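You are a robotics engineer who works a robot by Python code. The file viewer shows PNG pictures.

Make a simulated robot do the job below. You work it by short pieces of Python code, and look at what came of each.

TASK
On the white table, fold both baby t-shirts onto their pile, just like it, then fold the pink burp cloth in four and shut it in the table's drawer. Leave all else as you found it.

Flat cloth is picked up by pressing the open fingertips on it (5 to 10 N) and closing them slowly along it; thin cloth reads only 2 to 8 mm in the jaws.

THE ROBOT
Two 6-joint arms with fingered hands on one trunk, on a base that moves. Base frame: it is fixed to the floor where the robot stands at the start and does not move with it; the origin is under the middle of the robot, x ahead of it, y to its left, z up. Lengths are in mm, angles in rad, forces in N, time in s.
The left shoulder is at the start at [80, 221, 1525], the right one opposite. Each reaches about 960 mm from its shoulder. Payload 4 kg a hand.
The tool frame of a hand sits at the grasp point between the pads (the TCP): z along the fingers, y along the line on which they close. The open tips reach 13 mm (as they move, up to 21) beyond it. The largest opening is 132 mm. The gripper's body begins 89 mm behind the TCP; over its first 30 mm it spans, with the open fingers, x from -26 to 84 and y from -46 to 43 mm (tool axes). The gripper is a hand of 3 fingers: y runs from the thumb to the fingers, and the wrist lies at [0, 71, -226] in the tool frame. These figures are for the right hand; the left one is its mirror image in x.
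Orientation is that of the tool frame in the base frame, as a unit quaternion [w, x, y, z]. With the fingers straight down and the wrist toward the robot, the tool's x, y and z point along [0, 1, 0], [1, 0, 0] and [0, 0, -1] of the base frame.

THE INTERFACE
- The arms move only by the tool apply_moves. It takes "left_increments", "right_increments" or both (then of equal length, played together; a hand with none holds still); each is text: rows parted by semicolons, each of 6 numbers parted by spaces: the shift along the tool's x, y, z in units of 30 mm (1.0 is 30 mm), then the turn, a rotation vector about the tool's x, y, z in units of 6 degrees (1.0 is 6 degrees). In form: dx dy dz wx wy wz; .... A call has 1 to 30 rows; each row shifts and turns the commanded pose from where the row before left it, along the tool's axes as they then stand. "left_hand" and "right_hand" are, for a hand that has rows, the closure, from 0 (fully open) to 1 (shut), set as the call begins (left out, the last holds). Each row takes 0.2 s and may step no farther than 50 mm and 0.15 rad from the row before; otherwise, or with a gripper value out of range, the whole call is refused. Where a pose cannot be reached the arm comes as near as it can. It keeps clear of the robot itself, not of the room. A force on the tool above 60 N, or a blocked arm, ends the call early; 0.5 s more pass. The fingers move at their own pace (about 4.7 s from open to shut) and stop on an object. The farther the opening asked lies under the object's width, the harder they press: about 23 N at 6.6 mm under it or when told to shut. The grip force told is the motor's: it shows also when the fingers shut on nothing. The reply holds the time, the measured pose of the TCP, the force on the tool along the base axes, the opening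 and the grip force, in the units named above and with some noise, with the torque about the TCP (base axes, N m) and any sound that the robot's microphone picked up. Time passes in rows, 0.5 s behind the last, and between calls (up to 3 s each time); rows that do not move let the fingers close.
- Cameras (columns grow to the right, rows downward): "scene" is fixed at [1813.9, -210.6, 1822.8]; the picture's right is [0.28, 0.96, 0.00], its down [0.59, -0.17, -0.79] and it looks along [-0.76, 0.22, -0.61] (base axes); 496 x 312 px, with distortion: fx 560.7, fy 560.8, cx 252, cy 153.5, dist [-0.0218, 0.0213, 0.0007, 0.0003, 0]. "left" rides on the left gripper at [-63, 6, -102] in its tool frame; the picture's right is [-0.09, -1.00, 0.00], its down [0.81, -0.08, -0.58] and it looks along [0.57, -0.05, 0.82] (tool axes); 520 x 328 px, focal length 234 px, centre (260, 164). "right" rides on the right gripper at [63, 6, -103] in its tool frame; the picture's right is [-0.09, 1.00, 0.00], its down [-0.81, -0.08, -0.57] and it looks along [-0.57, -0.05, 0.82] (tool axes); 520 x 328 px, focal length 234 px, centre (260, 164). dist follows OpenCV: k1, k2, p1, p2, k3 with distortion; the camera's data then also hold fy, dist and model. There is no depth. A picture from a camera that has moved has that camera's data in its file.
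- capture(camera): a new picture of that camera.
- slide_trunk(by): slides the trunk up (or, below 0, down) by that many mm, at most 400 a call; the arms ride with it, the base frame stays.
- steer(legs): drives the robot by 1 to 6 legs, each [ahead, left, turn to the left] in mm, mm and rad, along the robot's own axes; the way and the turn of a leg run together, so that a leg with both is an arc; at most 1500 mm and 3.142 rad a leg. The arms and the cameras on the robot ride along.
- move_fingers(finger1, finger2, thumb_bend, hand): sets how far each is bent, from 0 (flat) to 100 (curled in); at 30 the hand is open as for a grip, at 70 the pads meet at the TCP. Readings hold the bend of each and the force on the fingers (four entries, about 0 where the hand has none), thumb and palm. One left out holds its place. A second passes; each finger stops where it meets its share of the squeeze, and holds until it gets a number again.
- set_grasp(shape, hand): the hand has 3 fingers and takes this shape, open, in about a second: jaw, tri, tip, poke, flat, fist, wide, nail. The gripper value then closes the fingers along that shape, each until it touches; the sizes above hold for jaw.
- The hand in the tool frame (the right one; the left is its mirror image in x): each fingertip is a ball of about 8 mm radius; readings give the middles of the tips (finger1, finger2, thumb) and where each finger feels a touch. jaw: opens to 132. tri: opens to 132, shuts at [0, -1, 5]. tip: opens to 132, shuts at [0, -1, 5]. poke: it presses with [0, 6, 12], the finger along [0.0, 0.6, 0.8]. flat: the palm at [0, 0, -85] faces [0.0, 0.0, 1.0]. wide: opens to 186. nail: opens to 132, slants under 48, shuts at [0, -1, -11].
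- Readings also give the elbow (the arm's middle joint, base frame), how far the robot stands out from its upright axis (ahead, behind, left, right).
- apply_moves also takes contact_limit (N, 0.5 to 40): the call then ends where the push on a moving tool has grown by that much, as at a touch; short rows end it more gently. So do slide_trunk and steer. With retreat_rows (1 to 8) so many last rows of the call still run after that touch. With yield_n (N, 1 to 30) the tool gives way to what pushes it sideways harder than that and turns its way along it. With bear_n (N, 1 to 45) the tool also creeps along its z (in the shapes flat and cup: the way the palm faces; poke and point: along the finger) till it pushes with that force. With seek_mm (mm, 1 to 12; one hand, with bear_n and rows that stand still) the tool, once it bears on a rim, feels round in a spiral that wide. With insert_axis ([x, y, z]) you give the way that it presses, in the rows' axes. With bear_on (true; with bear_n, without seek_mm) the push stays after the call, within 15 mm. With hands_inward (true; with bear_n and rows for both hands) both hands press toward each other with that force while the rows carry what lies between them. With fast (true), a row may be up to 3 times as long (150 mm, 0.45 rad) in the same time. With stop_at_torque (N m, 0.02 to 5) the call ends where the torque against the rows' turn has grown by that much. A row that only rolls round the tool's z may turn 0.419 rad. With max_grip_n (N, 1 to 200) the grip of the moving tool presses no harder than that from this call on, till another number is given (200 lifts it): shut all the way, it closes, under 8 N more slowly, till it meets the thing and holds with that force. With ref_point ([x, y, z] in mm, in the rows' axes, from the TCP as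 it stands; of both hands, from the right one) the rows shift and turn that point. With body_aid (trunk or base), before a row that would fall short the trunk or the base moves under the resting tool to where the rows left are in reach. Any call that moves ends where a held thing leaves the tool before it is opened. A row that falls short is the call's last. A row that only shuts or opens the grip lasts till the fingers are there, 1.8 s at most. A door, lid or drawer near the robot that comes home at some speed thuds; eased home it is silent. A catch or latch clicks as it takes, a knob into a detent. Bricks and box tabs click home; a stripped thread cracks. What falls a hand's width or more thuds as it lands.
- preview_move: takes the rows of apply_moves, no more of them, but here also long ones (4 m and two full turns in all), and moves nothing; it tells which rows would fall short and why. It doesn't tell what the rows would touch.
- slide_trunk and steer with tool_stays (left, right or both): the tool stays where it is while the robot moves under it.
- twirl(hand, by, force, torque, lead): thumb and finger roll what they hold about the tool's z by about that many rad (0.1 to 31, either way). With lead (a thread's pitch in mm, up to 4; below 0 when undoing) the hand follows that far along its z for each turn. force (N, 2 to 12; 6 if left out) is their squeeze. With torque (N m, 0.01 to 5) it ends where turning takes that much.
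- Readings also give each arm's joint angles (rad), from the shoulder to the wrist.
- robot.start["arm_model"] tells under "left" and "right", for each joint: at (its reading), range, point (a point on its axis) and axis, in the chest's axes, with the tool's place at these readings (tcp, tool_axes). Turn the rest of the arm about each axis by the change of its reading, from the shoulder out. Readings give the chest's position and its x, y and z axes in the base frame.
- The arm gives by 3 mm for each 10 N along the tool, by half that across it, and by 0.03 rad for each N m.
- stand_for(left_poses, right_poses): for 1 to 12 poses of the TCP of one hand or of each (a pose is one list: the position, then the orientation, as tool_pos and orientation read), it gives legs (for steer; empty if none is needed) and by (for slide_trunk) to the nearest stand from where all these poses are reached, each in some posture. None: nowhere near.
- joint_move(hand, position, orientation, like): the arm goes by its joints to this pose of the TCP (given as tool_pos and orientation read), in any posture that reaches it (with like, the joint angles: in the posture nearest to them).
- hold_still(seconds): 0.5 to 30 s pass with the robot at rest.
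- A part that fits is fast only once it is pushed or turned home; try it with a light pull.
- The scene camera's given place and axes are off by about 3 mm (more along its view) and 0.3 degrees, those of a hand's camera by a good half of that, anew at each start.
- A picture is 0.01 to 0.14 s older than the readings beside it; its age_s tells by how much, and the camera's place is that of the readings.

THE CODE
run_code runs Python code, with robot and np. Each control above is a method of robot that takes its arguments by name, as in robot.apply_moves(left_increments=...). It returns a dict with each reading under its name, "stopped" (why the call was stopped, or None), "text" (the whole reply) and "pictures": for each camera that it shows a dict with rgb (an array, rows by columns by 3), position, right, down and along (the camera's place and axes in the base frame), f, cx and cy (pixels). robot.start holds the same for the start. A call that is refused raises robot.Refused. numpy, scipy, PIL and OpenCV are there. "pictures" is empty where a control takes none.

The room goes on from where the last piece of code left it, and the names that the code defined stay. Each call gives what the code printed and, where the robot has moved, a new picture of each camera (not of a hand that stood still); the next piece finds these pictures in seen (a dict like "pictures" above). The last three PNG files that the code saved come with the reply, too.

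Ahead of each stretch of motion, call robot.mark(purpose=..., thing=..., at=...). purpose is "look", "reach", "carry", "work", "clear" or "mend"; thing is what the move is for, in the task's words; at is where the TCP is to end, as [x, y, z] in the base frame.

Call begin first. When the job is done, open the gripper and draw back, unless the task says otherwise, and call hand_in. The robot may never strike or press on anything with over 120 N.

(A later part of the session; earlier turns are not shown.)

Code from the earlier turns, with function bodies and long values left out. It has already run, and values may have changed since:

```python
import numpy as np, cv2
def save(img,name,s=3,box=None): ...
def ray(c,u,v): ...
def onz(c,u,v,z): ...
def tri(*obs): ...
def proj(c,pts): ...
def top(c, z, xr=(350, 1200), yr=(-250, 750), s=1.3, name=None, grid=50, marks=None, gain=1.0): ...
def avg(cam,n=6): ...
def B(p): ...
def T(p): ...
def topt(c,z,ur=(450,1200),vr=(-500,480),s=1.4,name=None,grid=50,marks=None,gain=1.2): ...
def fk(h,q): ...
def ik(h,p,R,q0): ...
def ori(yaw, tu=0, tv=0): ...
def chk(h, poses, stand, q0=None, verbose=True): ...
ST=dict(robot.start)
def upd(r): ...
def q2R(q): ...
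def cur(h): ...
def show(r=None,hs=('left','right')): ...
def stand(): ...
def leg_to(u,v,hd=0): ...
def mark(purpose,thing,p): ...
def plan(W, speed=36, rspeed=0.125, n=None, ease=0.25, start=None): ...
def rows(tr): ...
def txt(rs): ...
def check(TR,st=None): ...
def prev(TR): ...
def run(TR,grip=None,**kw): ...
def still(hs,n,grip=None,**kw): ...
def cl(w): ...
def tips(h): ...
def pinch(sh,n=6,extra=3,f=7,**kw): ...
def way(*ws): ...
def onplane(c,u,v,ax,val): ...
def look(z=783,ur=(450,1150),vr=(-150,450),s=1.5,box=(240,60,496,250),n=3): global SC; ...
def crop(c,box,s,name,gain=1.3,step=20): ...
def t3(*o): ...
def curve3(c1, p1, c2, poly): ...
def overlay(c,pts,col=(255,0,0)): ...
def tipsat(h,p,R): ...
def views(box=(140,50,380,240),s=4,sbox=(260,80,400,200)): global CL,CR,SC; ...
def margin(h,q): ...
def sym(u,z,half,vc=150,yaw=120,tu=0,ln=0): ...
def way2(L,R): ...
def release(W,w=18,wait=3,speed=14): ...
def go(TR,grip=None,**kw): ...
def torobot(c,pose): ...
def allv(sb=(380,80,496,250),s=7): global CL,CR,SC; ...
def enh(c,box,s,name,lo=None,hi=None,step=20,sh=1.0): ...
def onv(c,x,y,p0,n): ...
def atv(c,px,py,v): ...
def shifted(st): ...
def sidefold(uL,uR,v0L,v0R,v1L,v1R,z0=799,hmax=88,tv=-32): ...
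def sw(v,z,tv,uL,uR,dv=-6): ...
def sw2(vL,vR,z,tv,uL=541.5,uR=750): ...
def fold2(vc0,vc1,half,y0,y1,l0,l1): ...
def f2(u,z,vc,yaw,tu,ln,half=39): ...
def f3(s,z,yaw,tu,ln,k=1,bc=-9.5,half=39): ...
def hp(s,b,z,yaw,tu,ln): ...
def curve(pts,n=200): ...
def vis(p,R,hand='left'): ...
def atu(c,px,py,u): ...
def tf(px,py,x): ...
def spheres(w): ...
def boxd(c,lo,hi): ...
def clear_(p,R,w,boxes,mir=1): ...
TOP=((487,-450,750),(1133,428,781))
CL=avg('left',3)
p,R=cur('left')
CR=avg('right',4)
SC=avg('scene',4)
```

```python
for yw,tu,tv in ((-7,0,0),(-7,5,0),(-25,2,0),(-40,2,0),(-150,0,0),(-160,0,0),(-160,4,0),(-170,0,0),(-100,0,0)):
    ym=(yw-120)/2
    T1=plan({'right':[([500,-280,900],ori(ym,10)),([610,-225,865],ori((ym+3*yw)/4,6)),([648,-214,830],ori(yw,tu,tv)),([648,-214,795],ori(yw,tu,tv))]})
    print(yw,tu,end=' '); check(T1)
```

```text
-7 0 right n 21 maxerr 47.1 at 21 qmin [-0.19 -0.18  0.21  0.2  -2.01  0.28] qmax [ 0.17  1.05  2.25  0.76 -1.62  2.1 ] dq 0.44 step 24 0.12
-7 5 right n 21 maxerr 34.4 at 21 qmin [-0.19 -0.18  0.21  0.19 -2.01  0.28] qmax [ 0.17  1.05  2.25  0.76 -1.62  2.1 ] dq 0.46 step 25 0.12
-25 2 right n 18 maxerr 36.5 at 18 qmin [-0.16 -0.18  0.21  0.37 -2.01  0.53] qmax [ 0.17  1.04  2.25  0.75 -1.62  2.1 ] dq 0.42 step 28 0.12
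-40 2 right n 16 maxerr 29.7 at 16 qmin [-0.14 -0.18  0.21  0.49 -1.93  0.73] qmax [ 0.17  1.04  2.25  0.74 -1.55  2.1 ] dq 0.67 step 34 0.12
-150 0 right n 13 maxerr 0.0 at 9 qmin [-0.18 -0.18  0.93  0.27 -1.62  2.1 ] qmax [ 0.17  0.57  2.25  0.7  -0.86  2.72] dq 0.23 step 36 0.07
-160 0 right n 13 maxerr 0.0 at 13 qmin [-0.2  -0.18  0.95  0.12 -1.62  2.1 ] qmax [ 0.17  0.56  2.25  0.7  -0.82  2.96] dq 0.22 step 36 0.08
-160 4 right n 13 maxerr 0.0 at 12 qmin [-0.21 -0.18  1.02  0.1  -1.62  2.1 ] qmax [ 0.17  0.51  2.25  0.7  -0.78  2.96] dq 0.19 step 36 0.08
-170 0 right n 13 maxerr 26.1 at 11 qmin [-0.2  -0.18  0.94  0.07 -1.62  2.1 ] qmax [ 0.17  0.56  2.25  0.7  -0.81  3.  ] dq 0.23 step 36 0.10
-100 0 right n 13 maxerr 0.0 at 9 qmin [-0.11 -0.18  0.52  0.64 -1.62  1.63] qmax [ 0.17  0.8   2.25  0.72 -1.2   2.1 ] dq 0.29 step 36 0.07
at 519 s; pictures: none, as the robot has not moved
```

```python
mark('reach','pink burp cloth',(586,-256,796))
T1=plan({'right':[([480,-295,900],ori(-108,6)),([565,-264,868],ori(-99,2)),([585,-257,835],ori(-96.5,0))]},speed=32); prev(T1)
go(T1,grip=cl(34))
print(np.round(tips('right'),1).tolist())
CR=avg('right',4);SC=avg('scene',4); crop(CR,(60,0,400,260),3.4,'r.png',1.5); crop(SC,(170,130,280,220),10,'s.png')
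```

```text
every row is in reach
right fingertips at the last pose, as now bent (base frame): [[655.0, -28.0, 831.0], [632.0, -35.0, 831.0], [632.0, 6.0, 832.0]]
right n 10 maxerr 0.0 at 8 qmin [-0.05 -0.18  1.18  0.67 -1.65  1.76] qmax [ 0.17  0.49  2.25  0.7  -1.55  2.1 ] dq 0.16 step 32 0.06
t 522.2 stopped: None []
right [ 584.4 -256.3  835.7] yaw -96 z [ 0.01 -0.   -1.  ] F [ 0.3 -0.2  0.8] w 34.3 g 0.0 ff [0.0, 0.1, 0.1, 0.0, 0.0, 0.1] q [-0.04  0.5   1.18  0.68 -1.55  1.75]
[[593.7, -282.0, 831.9], [570.0, -280.0, 830.2], [586.9, -230.7, 831.4]]
at 522 s; pictures: scene, right, r.png, s.png
```

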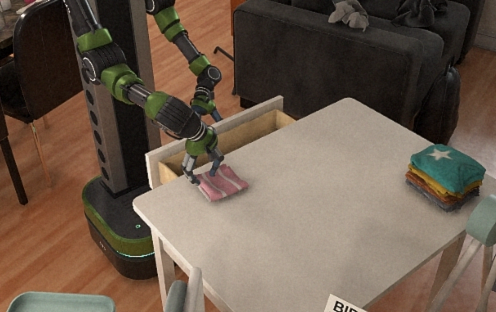

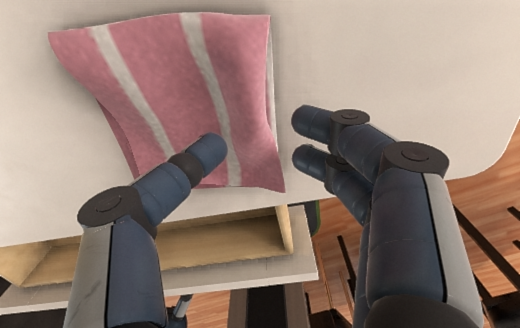

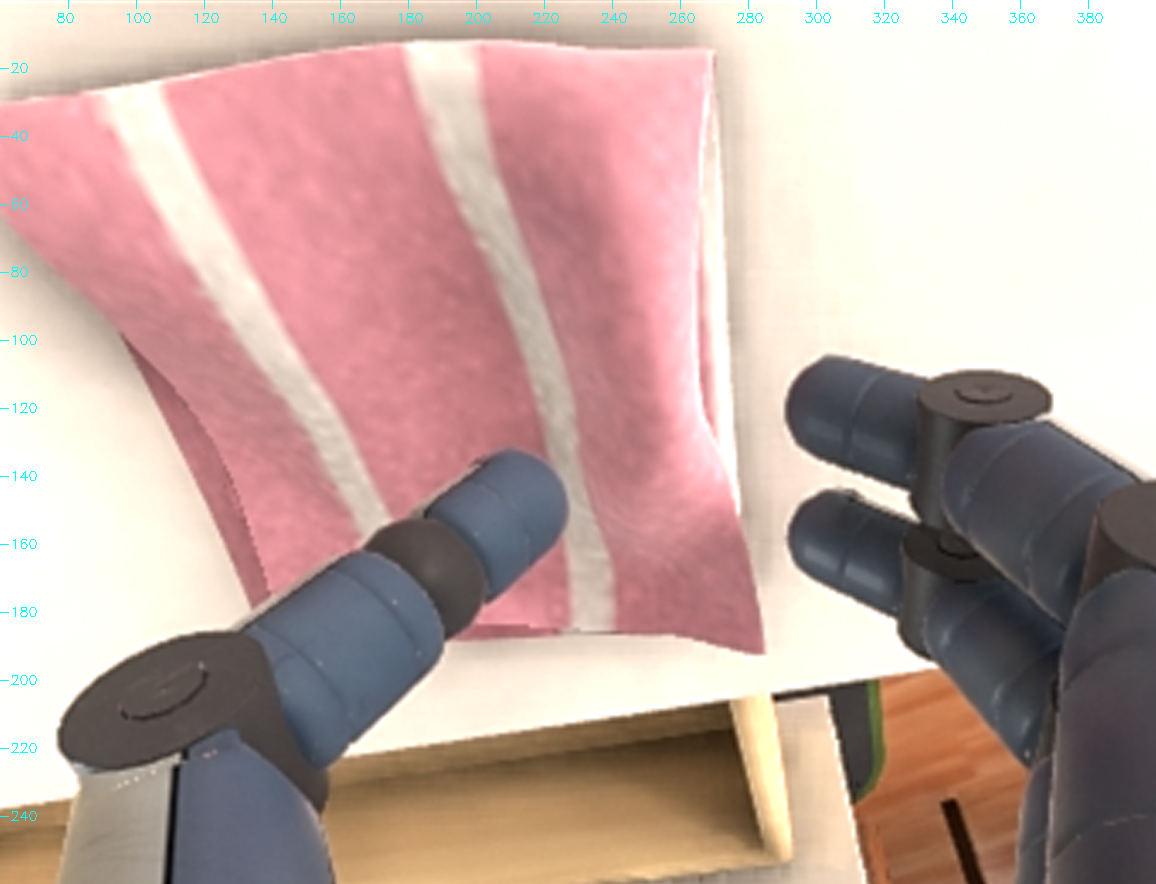

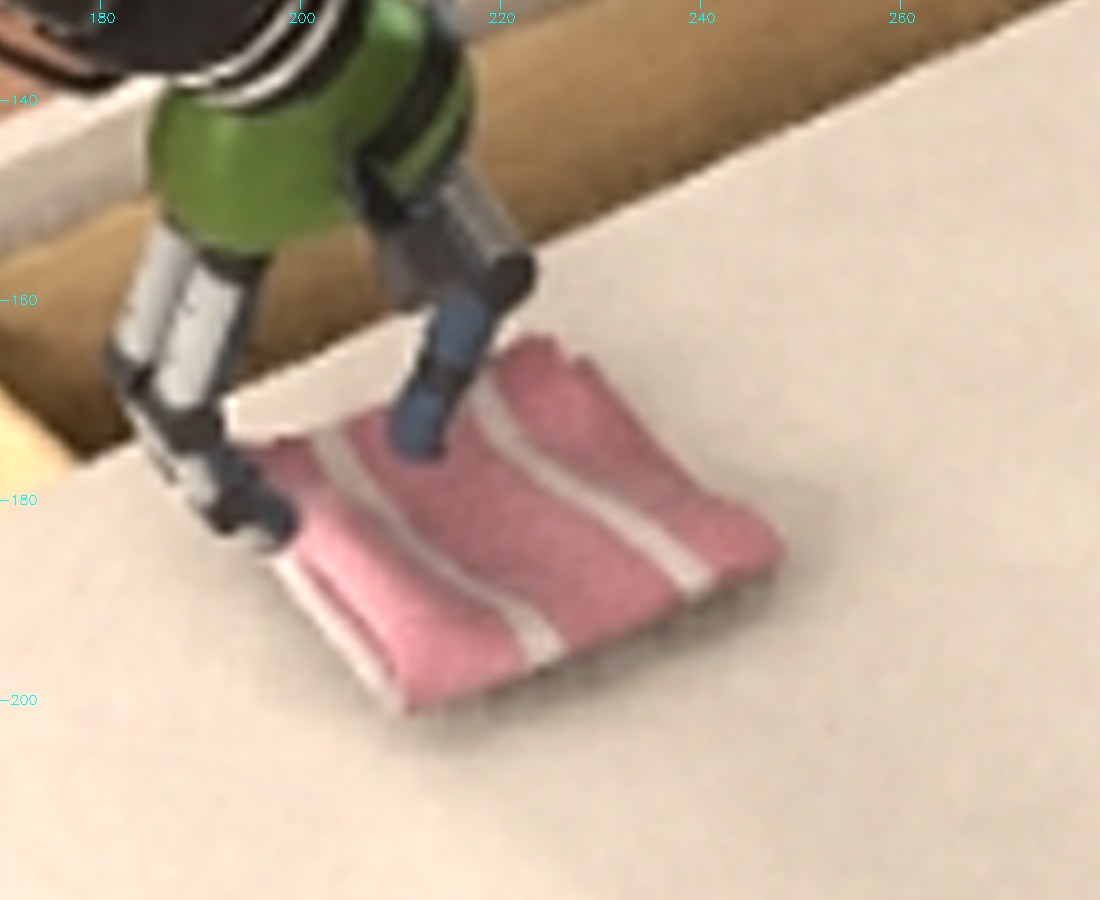

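```python
print('lower tube',[np.round(T(onz(CR,*p,785))).tolist() for p in [(270,16),(272,70),(275,110),(277,148)]])
print('upper edge',[np.round(T(onz(CR,*p,793))).tolist() for p in [(266,70),(265,110),(271,135),(277,155)]])
print('near edge',np.round(T(onz(CR,235,186,793))),'fold',np.round(T(onz(CR,190,12,797))))
print('right wall',[np.round(T(onz(CR,*p,718))).tolist() for p in [(287,205),(292,252)]], 'front',[np.round(T(onz(CR,*p,750))).tolist() for p in [(318,272),(318,281)]])
```

```text
lower tube [[637.0, -273.0, 785.0], [609.0, -269.0, 785.0], [583.0, -267.0, 785.0], [553.0, -263.0, 785.0]]
upper edge [[612.0, -266.0, 793.0], [587.0, -260.0, 793.0], [569.0, -261.0, 793.0], [552.0, -263.0, 793.0]]
near edge [ 529. -225.  793.] fold [ 648. -233.  797.]
right wall [[424.0, -260.0, 718.0], [322.0, -254.0, 718.0]] front [[314.0, -287.0, 750.0], [290.0, -285.0, 750.0]]
at 522 s; pictures: none, as the robot has not moved
```

```python
go(plan({'right':[([585,-253,815],ori(-96.5,-1,1)),([585,-251,798],ori(-96.5,-1,2))]},speed=11))
still(['right'],3,bear_n=9)
print(np.round(tips('right'),1).tolist(),ST['right_touch'],ST['right_finger forces'])
CR=avg('right',3); crop(CR,(130,30,370,230),4.5,'r0.png',1.5)
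```

```text
right n 5 maxerr 0.0 at 3 qmin [-0.05  0.49  1.02  0.68 -1.55  1.68] qmax [-0.04  0.52  1.19  0.73 -1.46  1.76] dq 0.04 step 9 0.01
t 523.9 stopped: None []
right [ 584.5 -251.1  797.9] yaw -97 z [-0.02  0.03 -1.  ] F [ 0.6 -0.1  0.8] w 34.3 g 0.0 ff [0.0, 0.1, 0.0, 0.0, 0.0, 0.0] q [-0.04  0.52  1.02  0.73 -1.47  1.68]
t 524.9 stopped: None []
right [ 585.1 -250.7  794.8] yaw -97 z [-0.02  0.03 -1.  ] F [-1.4 -0.6  8.8] w 35.0 g 0.0 ff [4.3, 1.2, 0.0, 0.1, 0.0, 0.0] q [-0.04  0.53  1.    0.73 -1.46  1.67]
[[594.2, -276.3, 789.9], [570.4, -274.2, 788.8], [587.6, -225.0, 791.4]] [[15.9, 23.6, 13.5], [-7.6, 23.8, 14.5], None] [4.3, 1.2, 0.0, 0.1, 0.0, 0.0]
at 525 s; pictures: scene, right, r0.png
```

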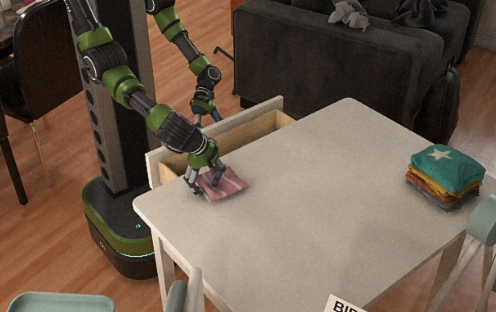

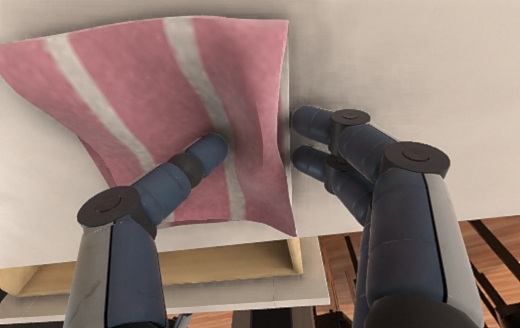

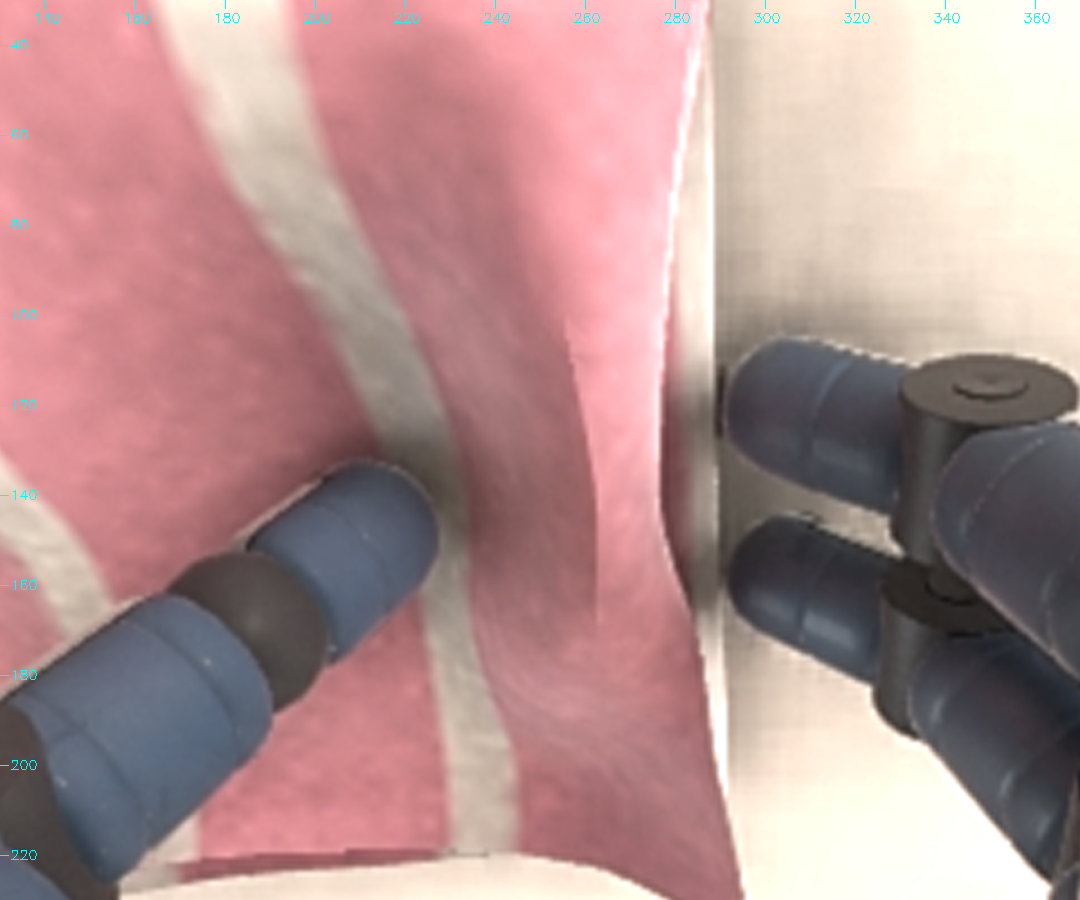

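```python
p,R=cur('right')
run(plan({'right':[(p+np.array([0,0,-0.9]),ori(-96.5,-0.5,-0.3))]},n=2),bear_n=10)
print(np.round(tips('right'),1).tolist(),ST['right_touch'],ST['right_finger forces'])
mark('carry','pink burp cloth',(393,-110,662))
p,R=cur('right'); d=-R[:,1]*10; d[2]=-0.8
run({'right':[(p+d*min(1,i/4),ori(-96.5,-0.5,-0.3-1.2*min(1,i/4))) for i in range(6)]},cl(15))
print(np.round(tips('right'),1).tolist())
CR=avg('right',3);SC=avg('scene',4); crop(CR,(100,10,370,250),4,'r0.png',1.5);crop(SC,(170,130,280,220),10,'s.png')
```

```text
t 526.0 stopped: None []
right [ 585.3 -249.8  795.3] yaw -96 z [-0.01  0.01 -1.  ] F [-1.8  0.1 11.5] w 33.2 g 0.0 ff [0.2, 0.0, 0.0, 0.0, 0.1, 0.0] q [-0.05  0.52  1.02  0.7  -1.45  1.68]
[[595.1, -275.8, 789.4], [570.7, -273.5, 789.7], [588.7, -224.7, 790.6]] [[15.9, 23.6, 13.5], [-7.6, 23.8, 14.5], None] [0.2, 0.0, 0.0, 0.0, 0.1, 0.0]
t 527.7 stopped: None []
right [ 586.7 -240.4  792. ] yaw -96 z [-0.01 -0.02 -1.  ] F [-0.4 -0.9  7.3] w 13.6 g 5.5 ff [0.0, 0.1, 0.0, 0.0, 0.1, 0.1] q [-0.08  0.53  1.    0.67 -1.43  1.7 ]
[[597.6, -249.7, 790.1], [573.8, -247.9, 789.5], [587.5, -232.3, 791.5]]
at 528 s; pictures: scene, right, r0.png, s.png
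```

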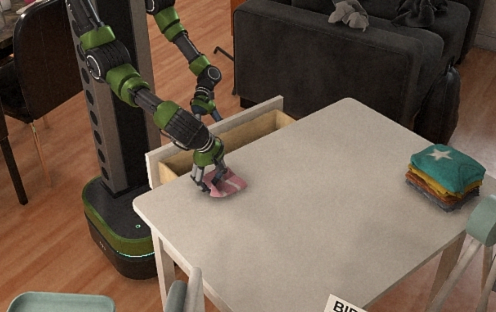

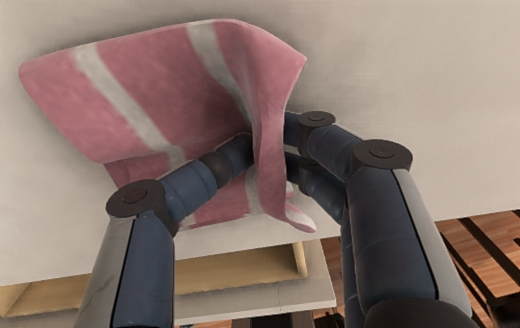

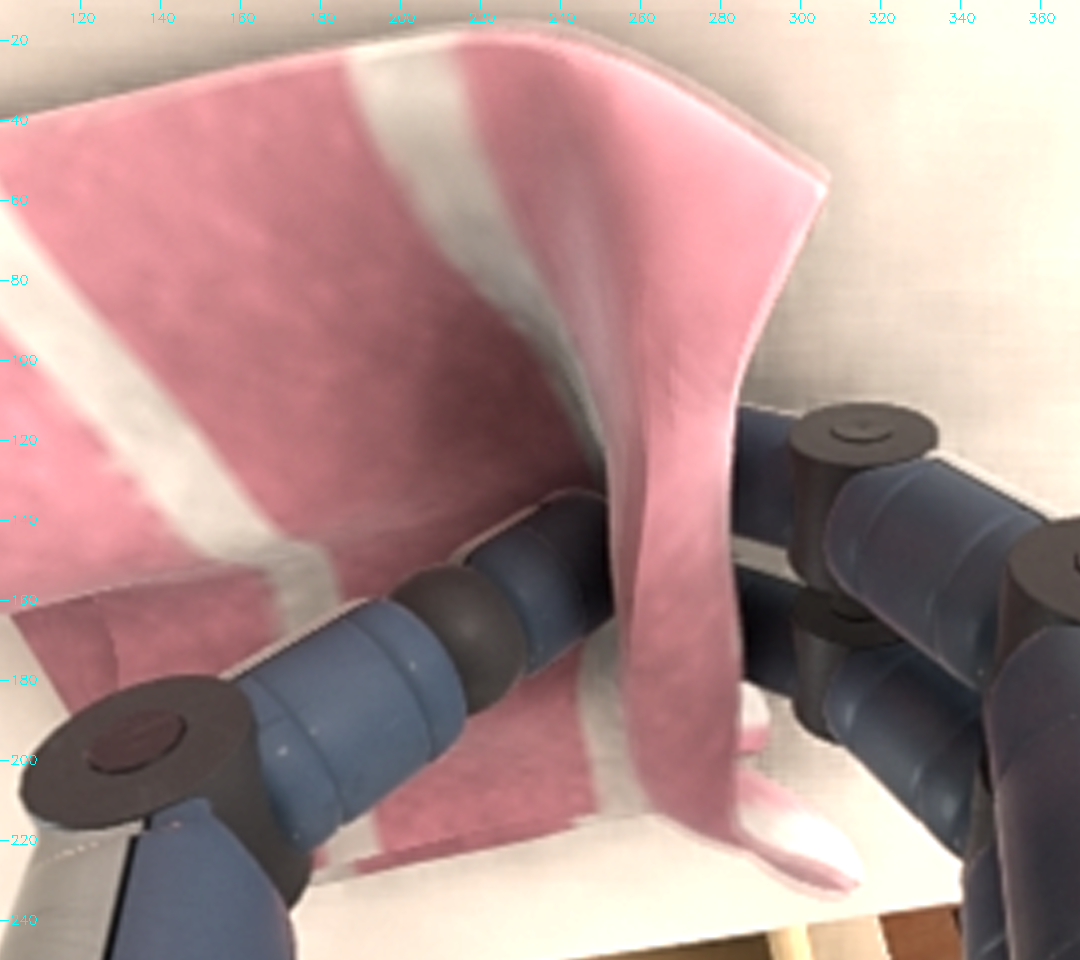

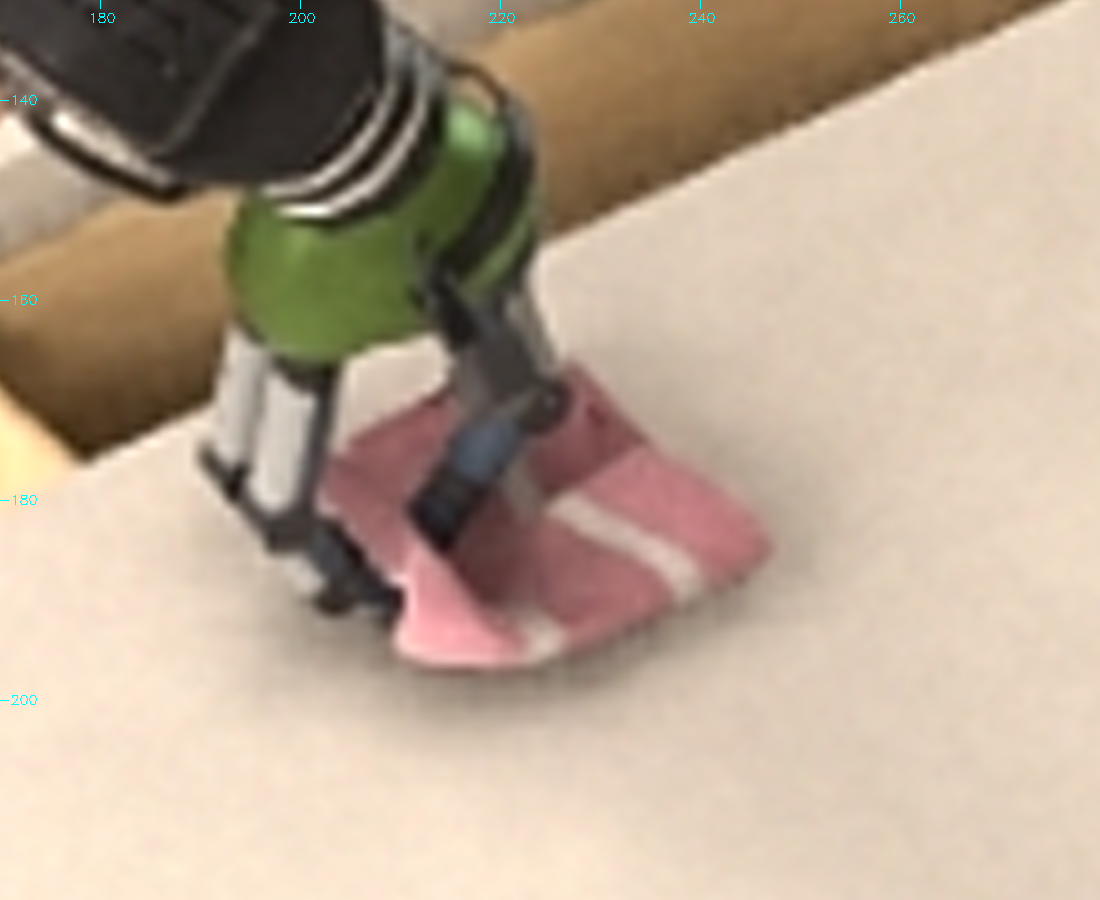

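```python
still(['right'],3,1.0,max_grip_n=12)
T2=plan({'right':[([587,-236,815],ori(-96,0,-2)),([585,-218,858],ori(-95,1,-1)),([575,-190,900],ori(-93,3,3)),([545,-160,930],ori(-91,5,6))]},speed=17)
go(T2)
CR=avg('right',3);SC=avg('scene',4); crop(CR,(100,10,370,280),3.6,'r0.png',1.5);crop(SC,(170,95,280,200),9,'s.png')
```

```text
t 529.0 stopped: None []
right [ 586.8 -240.3  792.8] yaw -96 z [-0.01 -0.02 -1.  ] F [-0.6 -0.8  8.4] w 8.8 g 12.0 ff [0.1, 0.7, 0.0, 0.0, 0.0, 0.0] q [-0.08  0.53  1.    0.67 -1.43  1.7 ]
right n 13 maxerr 0.0 at 12 qmin [-0.19  0.4   1.01  0.65 -1.65  1.71] qmax [-0.09  0.52  1.57  0.77 -1.43  1.95] dq 0.05 step 17 0.03
t 532.1 stopped: None []
right [ 545.  -160.5  926.3] yaw -91 z [ 0.09  0.1  -0.99] F [ 0.7 -0.7 -0.2] w 7.3 g 11.6 ff [0.1, 0.1, 0.1, 0.0, 0.0, 0.0] q [-0.19  0.41  1.56  0.76 -1.64  1.94]
at 533 s; pictures: scene, right, r0.png, s.png
```

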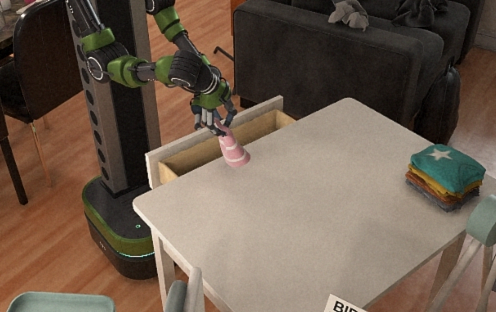

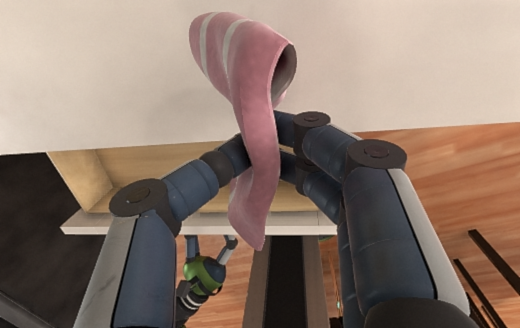

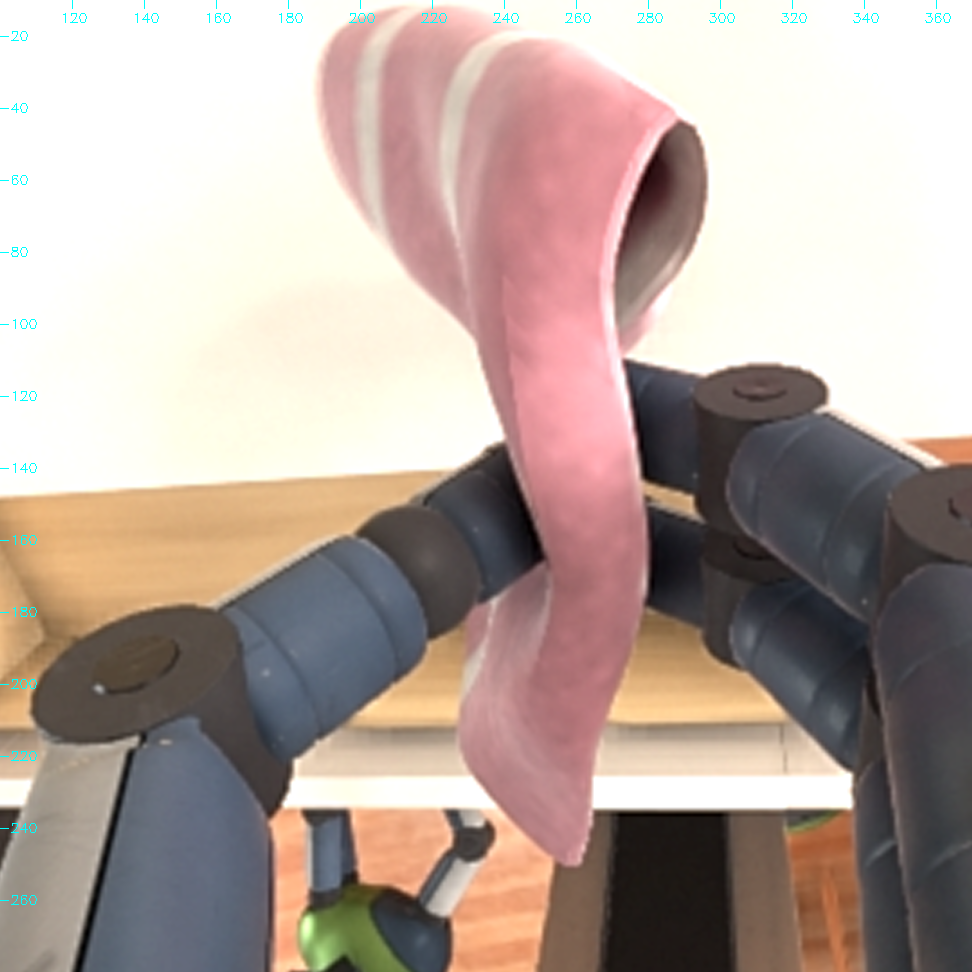

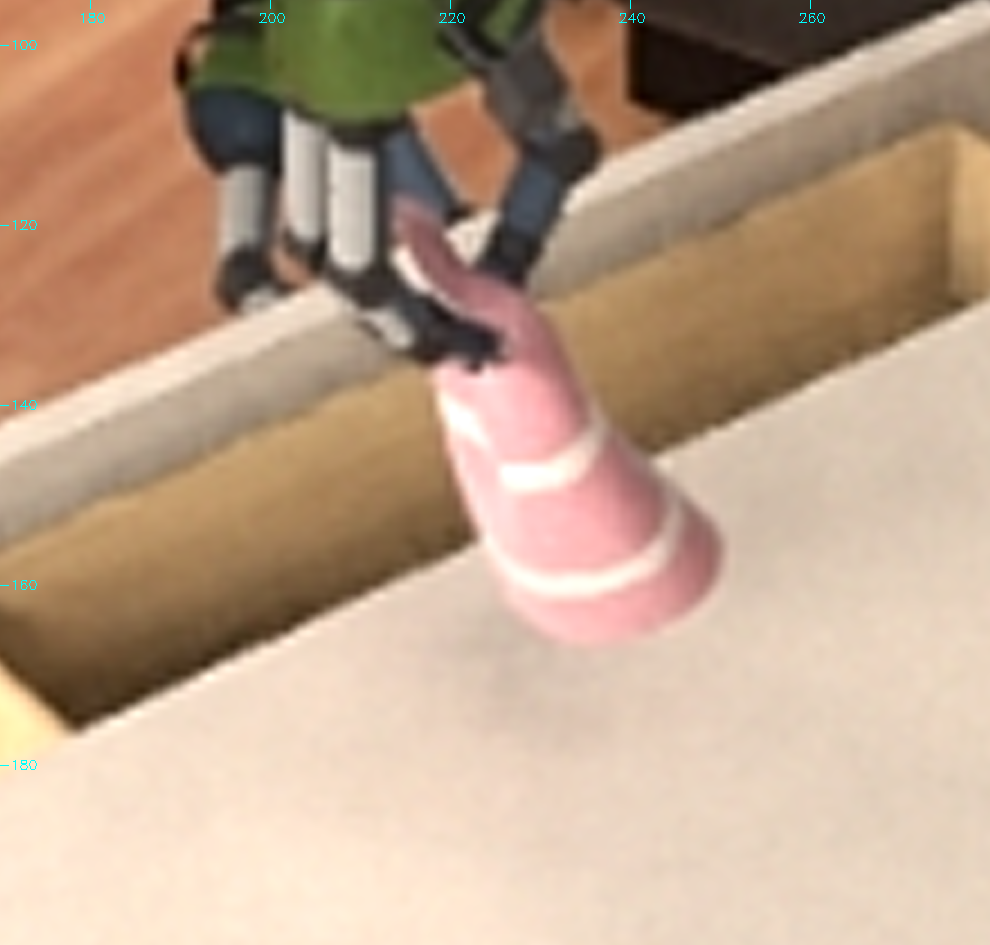

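```python
SC=avg('scene',12); CR=avg('right',6)
crop(SC,(200,108,260,175),15,'s.png'); crop(CR,(180,0,320,130),7,'r0.png',1.4); crop(CR,(200,140,310,260),7,'r1.png',1.7)
print('top near corner',t3((CR,258,250),(SC,214.5,117.5)))
for s in [(228,139),(226,136),(230,142)]: print('spine',t3((CR,289,43),(SC,*s)))
print('stripe4 on fold',t3((CR,243,19),(SC,232,147)),t3((CR,243,19),(SC,236,144)),'stripe5',t3((CR,214,12),(SC,240,159)),t3((CR,214,12),(SC,244,154)))
for p in [(545,-160,926),(485,-160,926),(485,-160,820),(605,-160,926),(605,-160,820),(545,-160,820)]: print(p,np.round(proj(SC,[B(np.array(p,float))])),np.round(proj(CR,[B(np.array(p,float))])))
```

```text
top near corner (array([ 504., -157.,  948.]), [5.5, 5.5])
spine (array([ 592., -176.,  926.]), [1.8, 1.8])
spine (array([ 592., -178.,  937.]), [1.0, 1.0])
spine (array([ 594., -174.,  916.]), [4.5, 4.5])
stripe4 on fold (array([ 600., -160.,  898.]), [5.3, 5.3]) (array([ 603., -156.,  906.]), [1.0, 1.0]) stripe5 (array([ 607., -136.,  850.]), [7.8, 7.8]) (array([ 609., -133.,  864.]), [0.1, 0.1])
(545, -160, 926) [[222. 129.]] [[259. 149.]]
(485, -160, 926) [[209. 120.]] [[270. 232.]]
(485, -160, 820) [[211. 149.]] [[277. 154.]]
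(605, -160, 926) [[235. 139.]] [[241.   9.]]
(605, -160, 820) [[236. 169.]] [[265.  16.]]
(545, -160, 820) [[223. 159.]] [[272.  95.]]
at 533 s; pictures: s.png, r0.png, r1.png
```

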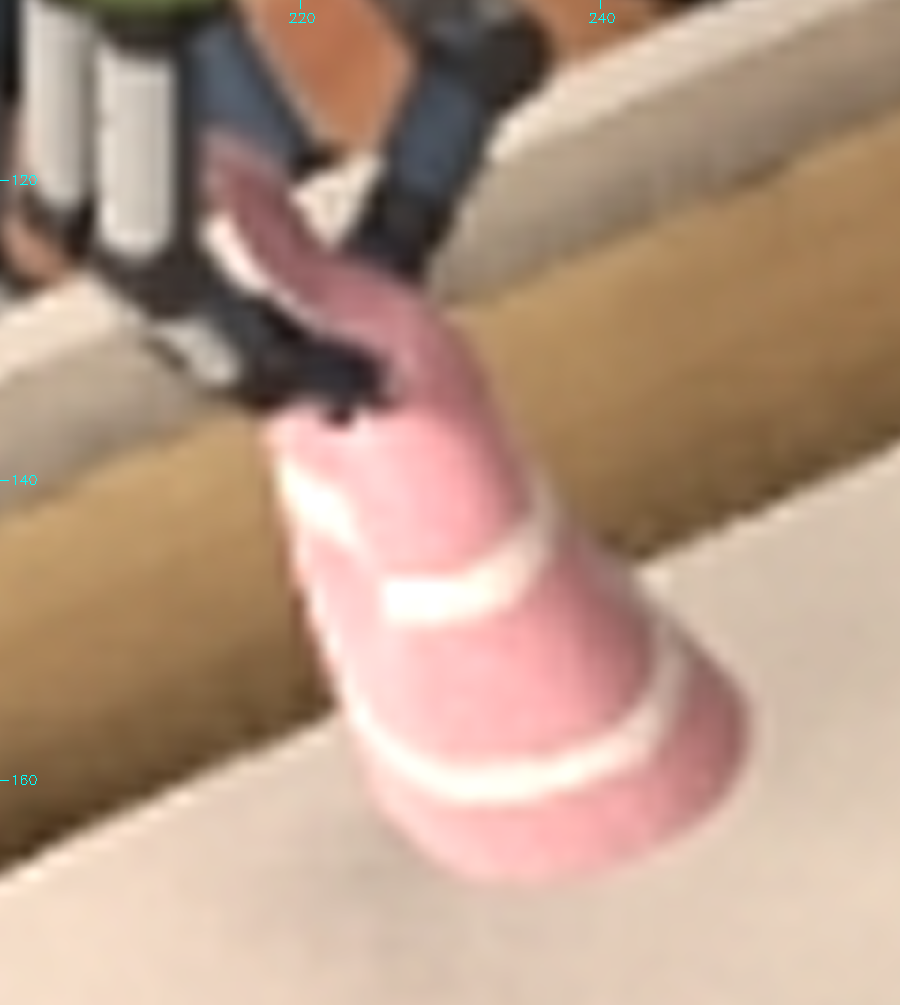

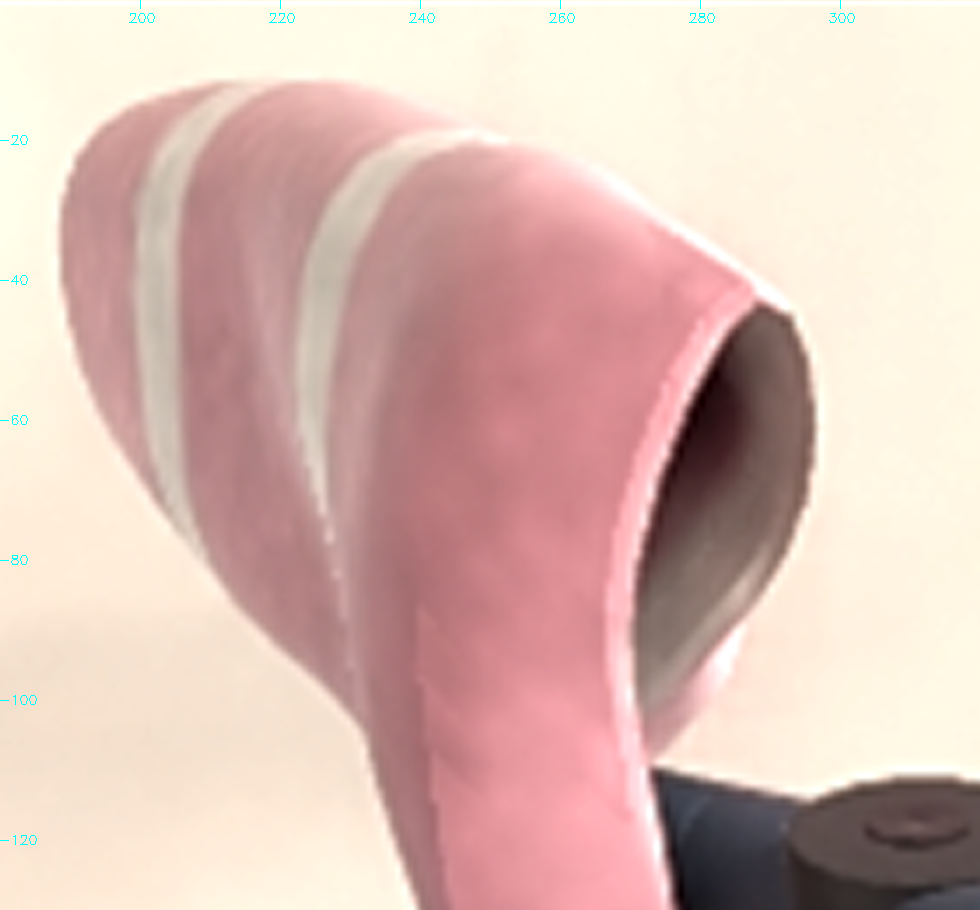

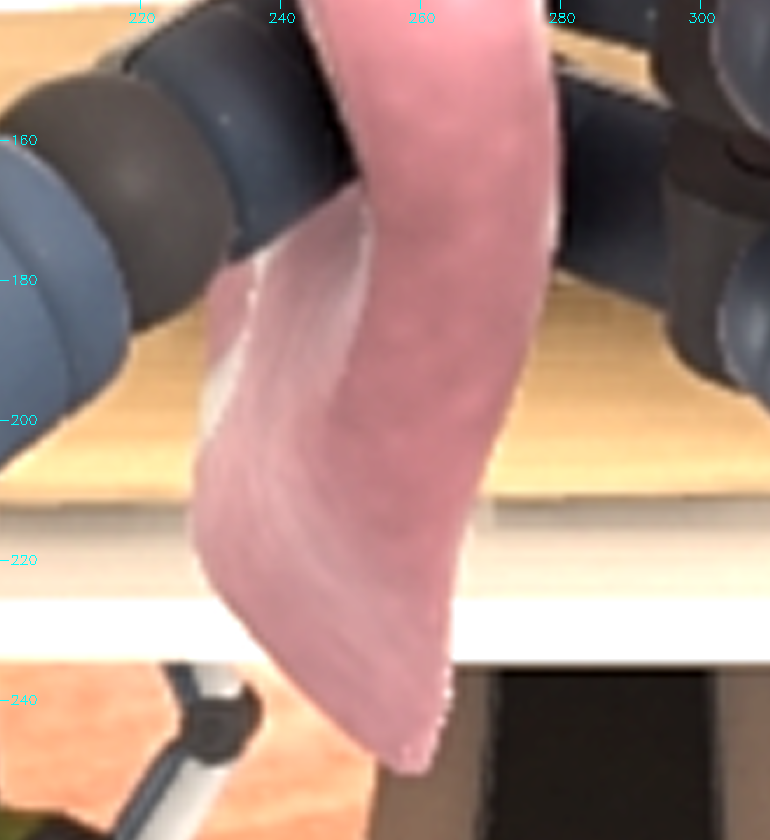

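```python
T3=plan({'right':[([480,-112,928],ori(-90,6,11)),([412,-55,895],ori(-90,6,17)),([393,-24,815],ori(-90,6,23)),([392,-25,756],ori(-90,6,26))]},speed=22)
T4=plan({'right':[([392,-45,718],ori(-90,6,27)),([392,-76,683],ori(-90,6,27)),([392,-96,664],ori(-90,6,26))]},speed=13,start={'right':T3['right'][-1]})
FRONT=((290,-287,616),(319,274,750)); FLOOR=((318,-250,600),(900,240,637)); RW=((318,-258,620),(900,-243,719))
print(np.round(np.min([clear_(p,R,10,[TOP,FRONT,FLOOR,RW],-1) for p,R in T3['right']+T4['right']],0)))
prev({'right':T3['right']+T4['right'][1:]}); check({'right':T3['right']+T4['right'][1:]})
```

```text
[16. 16.  7. 45.]
every row is in reach
right fingertips at the last pose, as now bent (base frame): [[410.0, 65.0, 662.0], [388.0, 55.0, 659.0], [394.0, 70.0, 669.0]]
right n 31 maxerr 0.0 at 1 qmin [-0.47  0.02  1.1   0.76 -1.64  1.19] qmax [-0.2   0.4   1.85  1.29 -1.06  2.05] dq 0.07 step 23 0.02
at 533 s; pictures: scene
```

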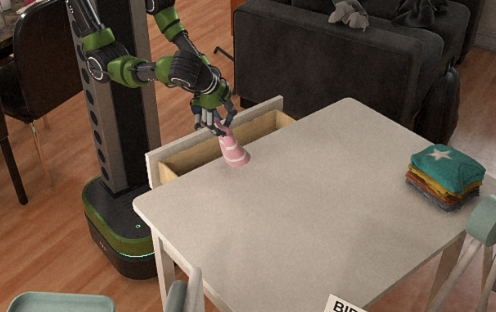

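```python
go(T3)
CR=avg('right',4);SC=avg('scene',4); crop(CR,(0,0,520,328),2.3,'r0.png',1.6);crop(SC,(170,80,290,180),9,'s.png')
```

```text
right n 19 maxerr 0.0 at 1 qmin [-0.47  0.02  1.43  0.76 -1.64  1.57] qmax [-0.2   0.4   1.85  1.16 -1.06  2.05] dq 0.07 step 23 0.02
t 537.0 stopped: None []
right [390.6 -24.9 757.4] yaw -88 z [ 0.1   0.44 -0.89] F [-0.2 -1.7  1.7] w 7.3 g 12.0 ff [0.0, 0.0, 0.1, 0.0, 0.0, 0.0] q [-0.44  0.03  1.44  1.15 -1.07  1.57]
at 537 s; pictures: scene, right, r0.png, s.png
```

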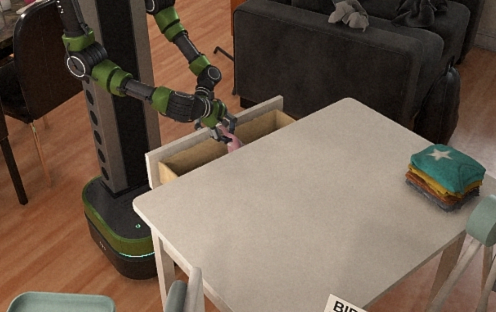

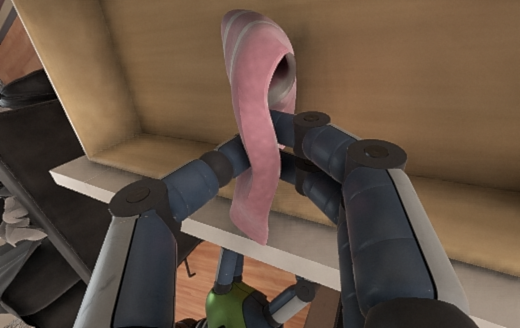

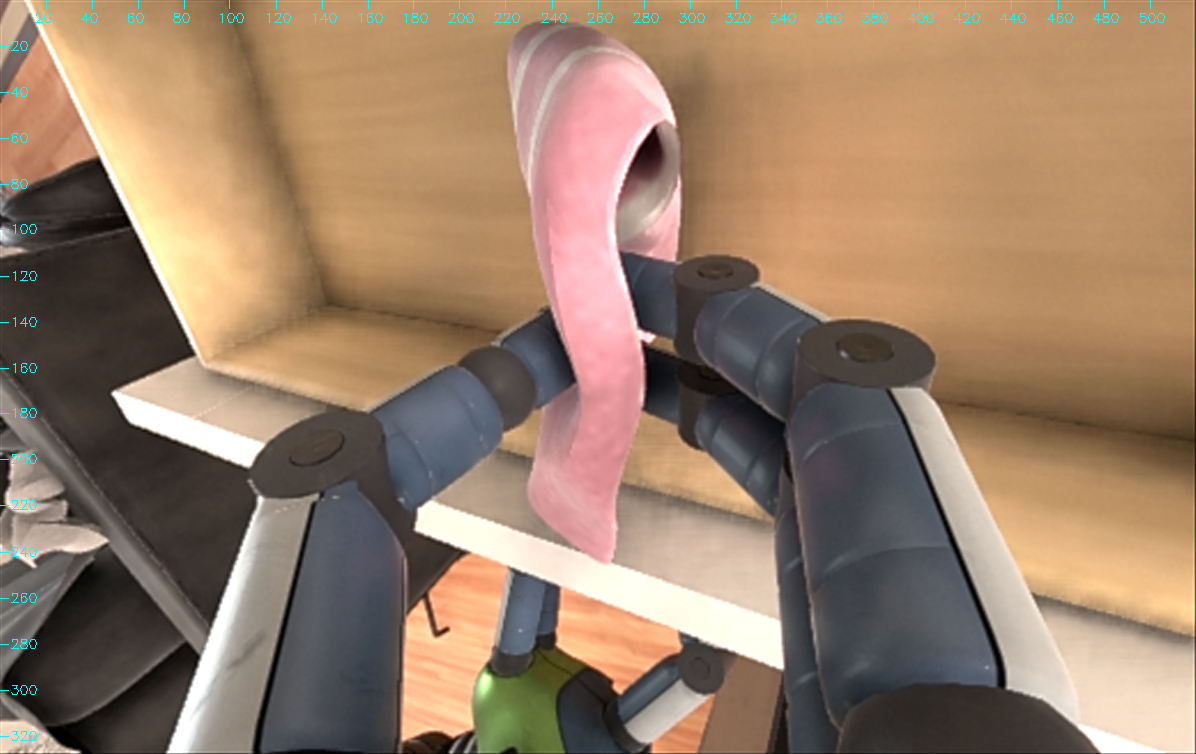

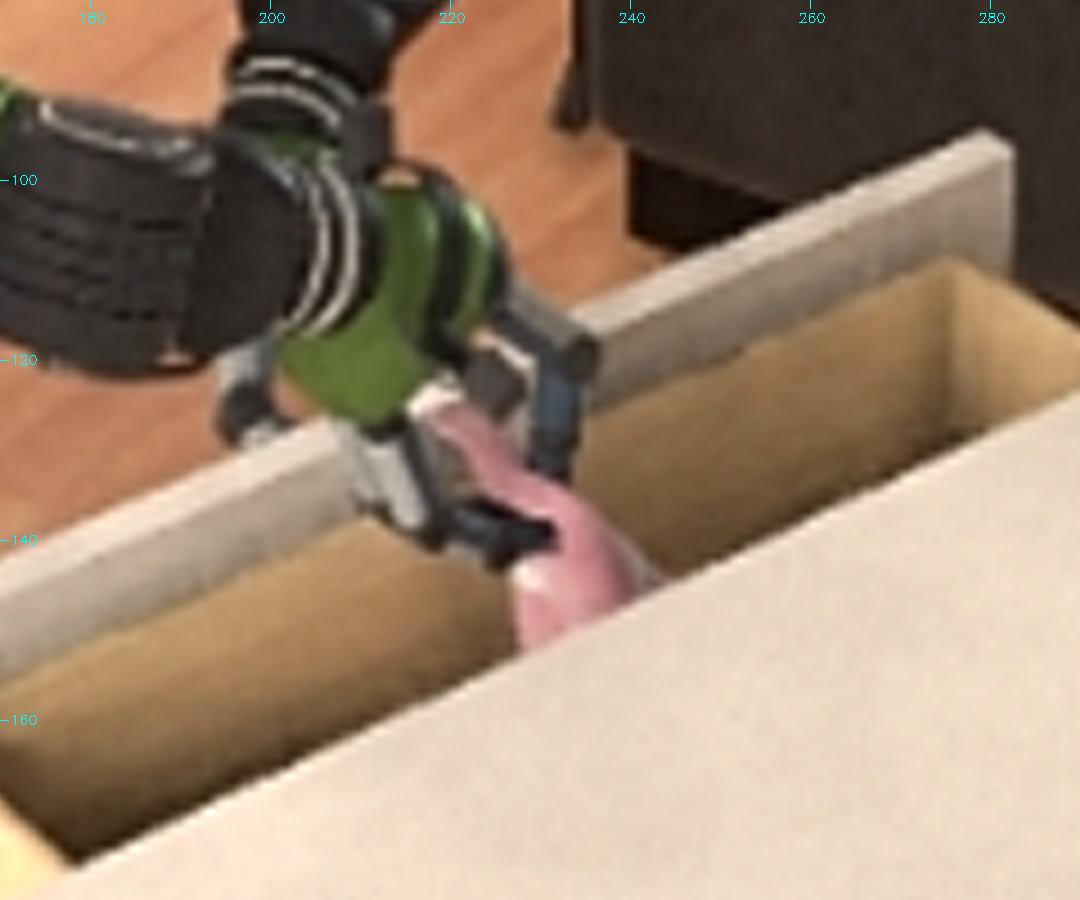

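```python
import inspect
print(cur('right')); print(cur('left'))
r=robot.capture(camera='right')
from PIL import Image
def sv(c,name,s=2,gain=1.0):
    im=np.clip(c['rgb'].astype(float)*gain,0,255).astype(np.uint8)
    Image.fromarray(im).resize((im.shape[1]*s,im.shape[0]*s),Image.BICUBIC).save(name)
sv(r['pictures']['right'],'r.png',2,1.5)
r=robot.capture(camera='scene')
sv(r['pictures']['scene'],'s.png',2,1.0)
r=robot.capture(camera='left')
sv(r['pictures']['left'],'l.png',2,2.0)
```

```text
(array([390.61443304, -24.87518249, 757.4       ]), array([[ 0.9946367 ,  0.0274733 ,  0.09971483],
       [-0.01893018, -0.89943851,  0.43663716],
       [ 0.10168322, -0.43618297, -0.89409448]]))
(array([272.08752816,  -1.10770847, 687.2       ]), array([[-0.52651897,  0.11312181,  0.84260384],
       [-0.06517338,  0.98282096, -0.17267131],
       [-0.84766161, -0.14583006, -0.51010135]]))
at 537 s; pictures: r.png, s.png, l.png
```

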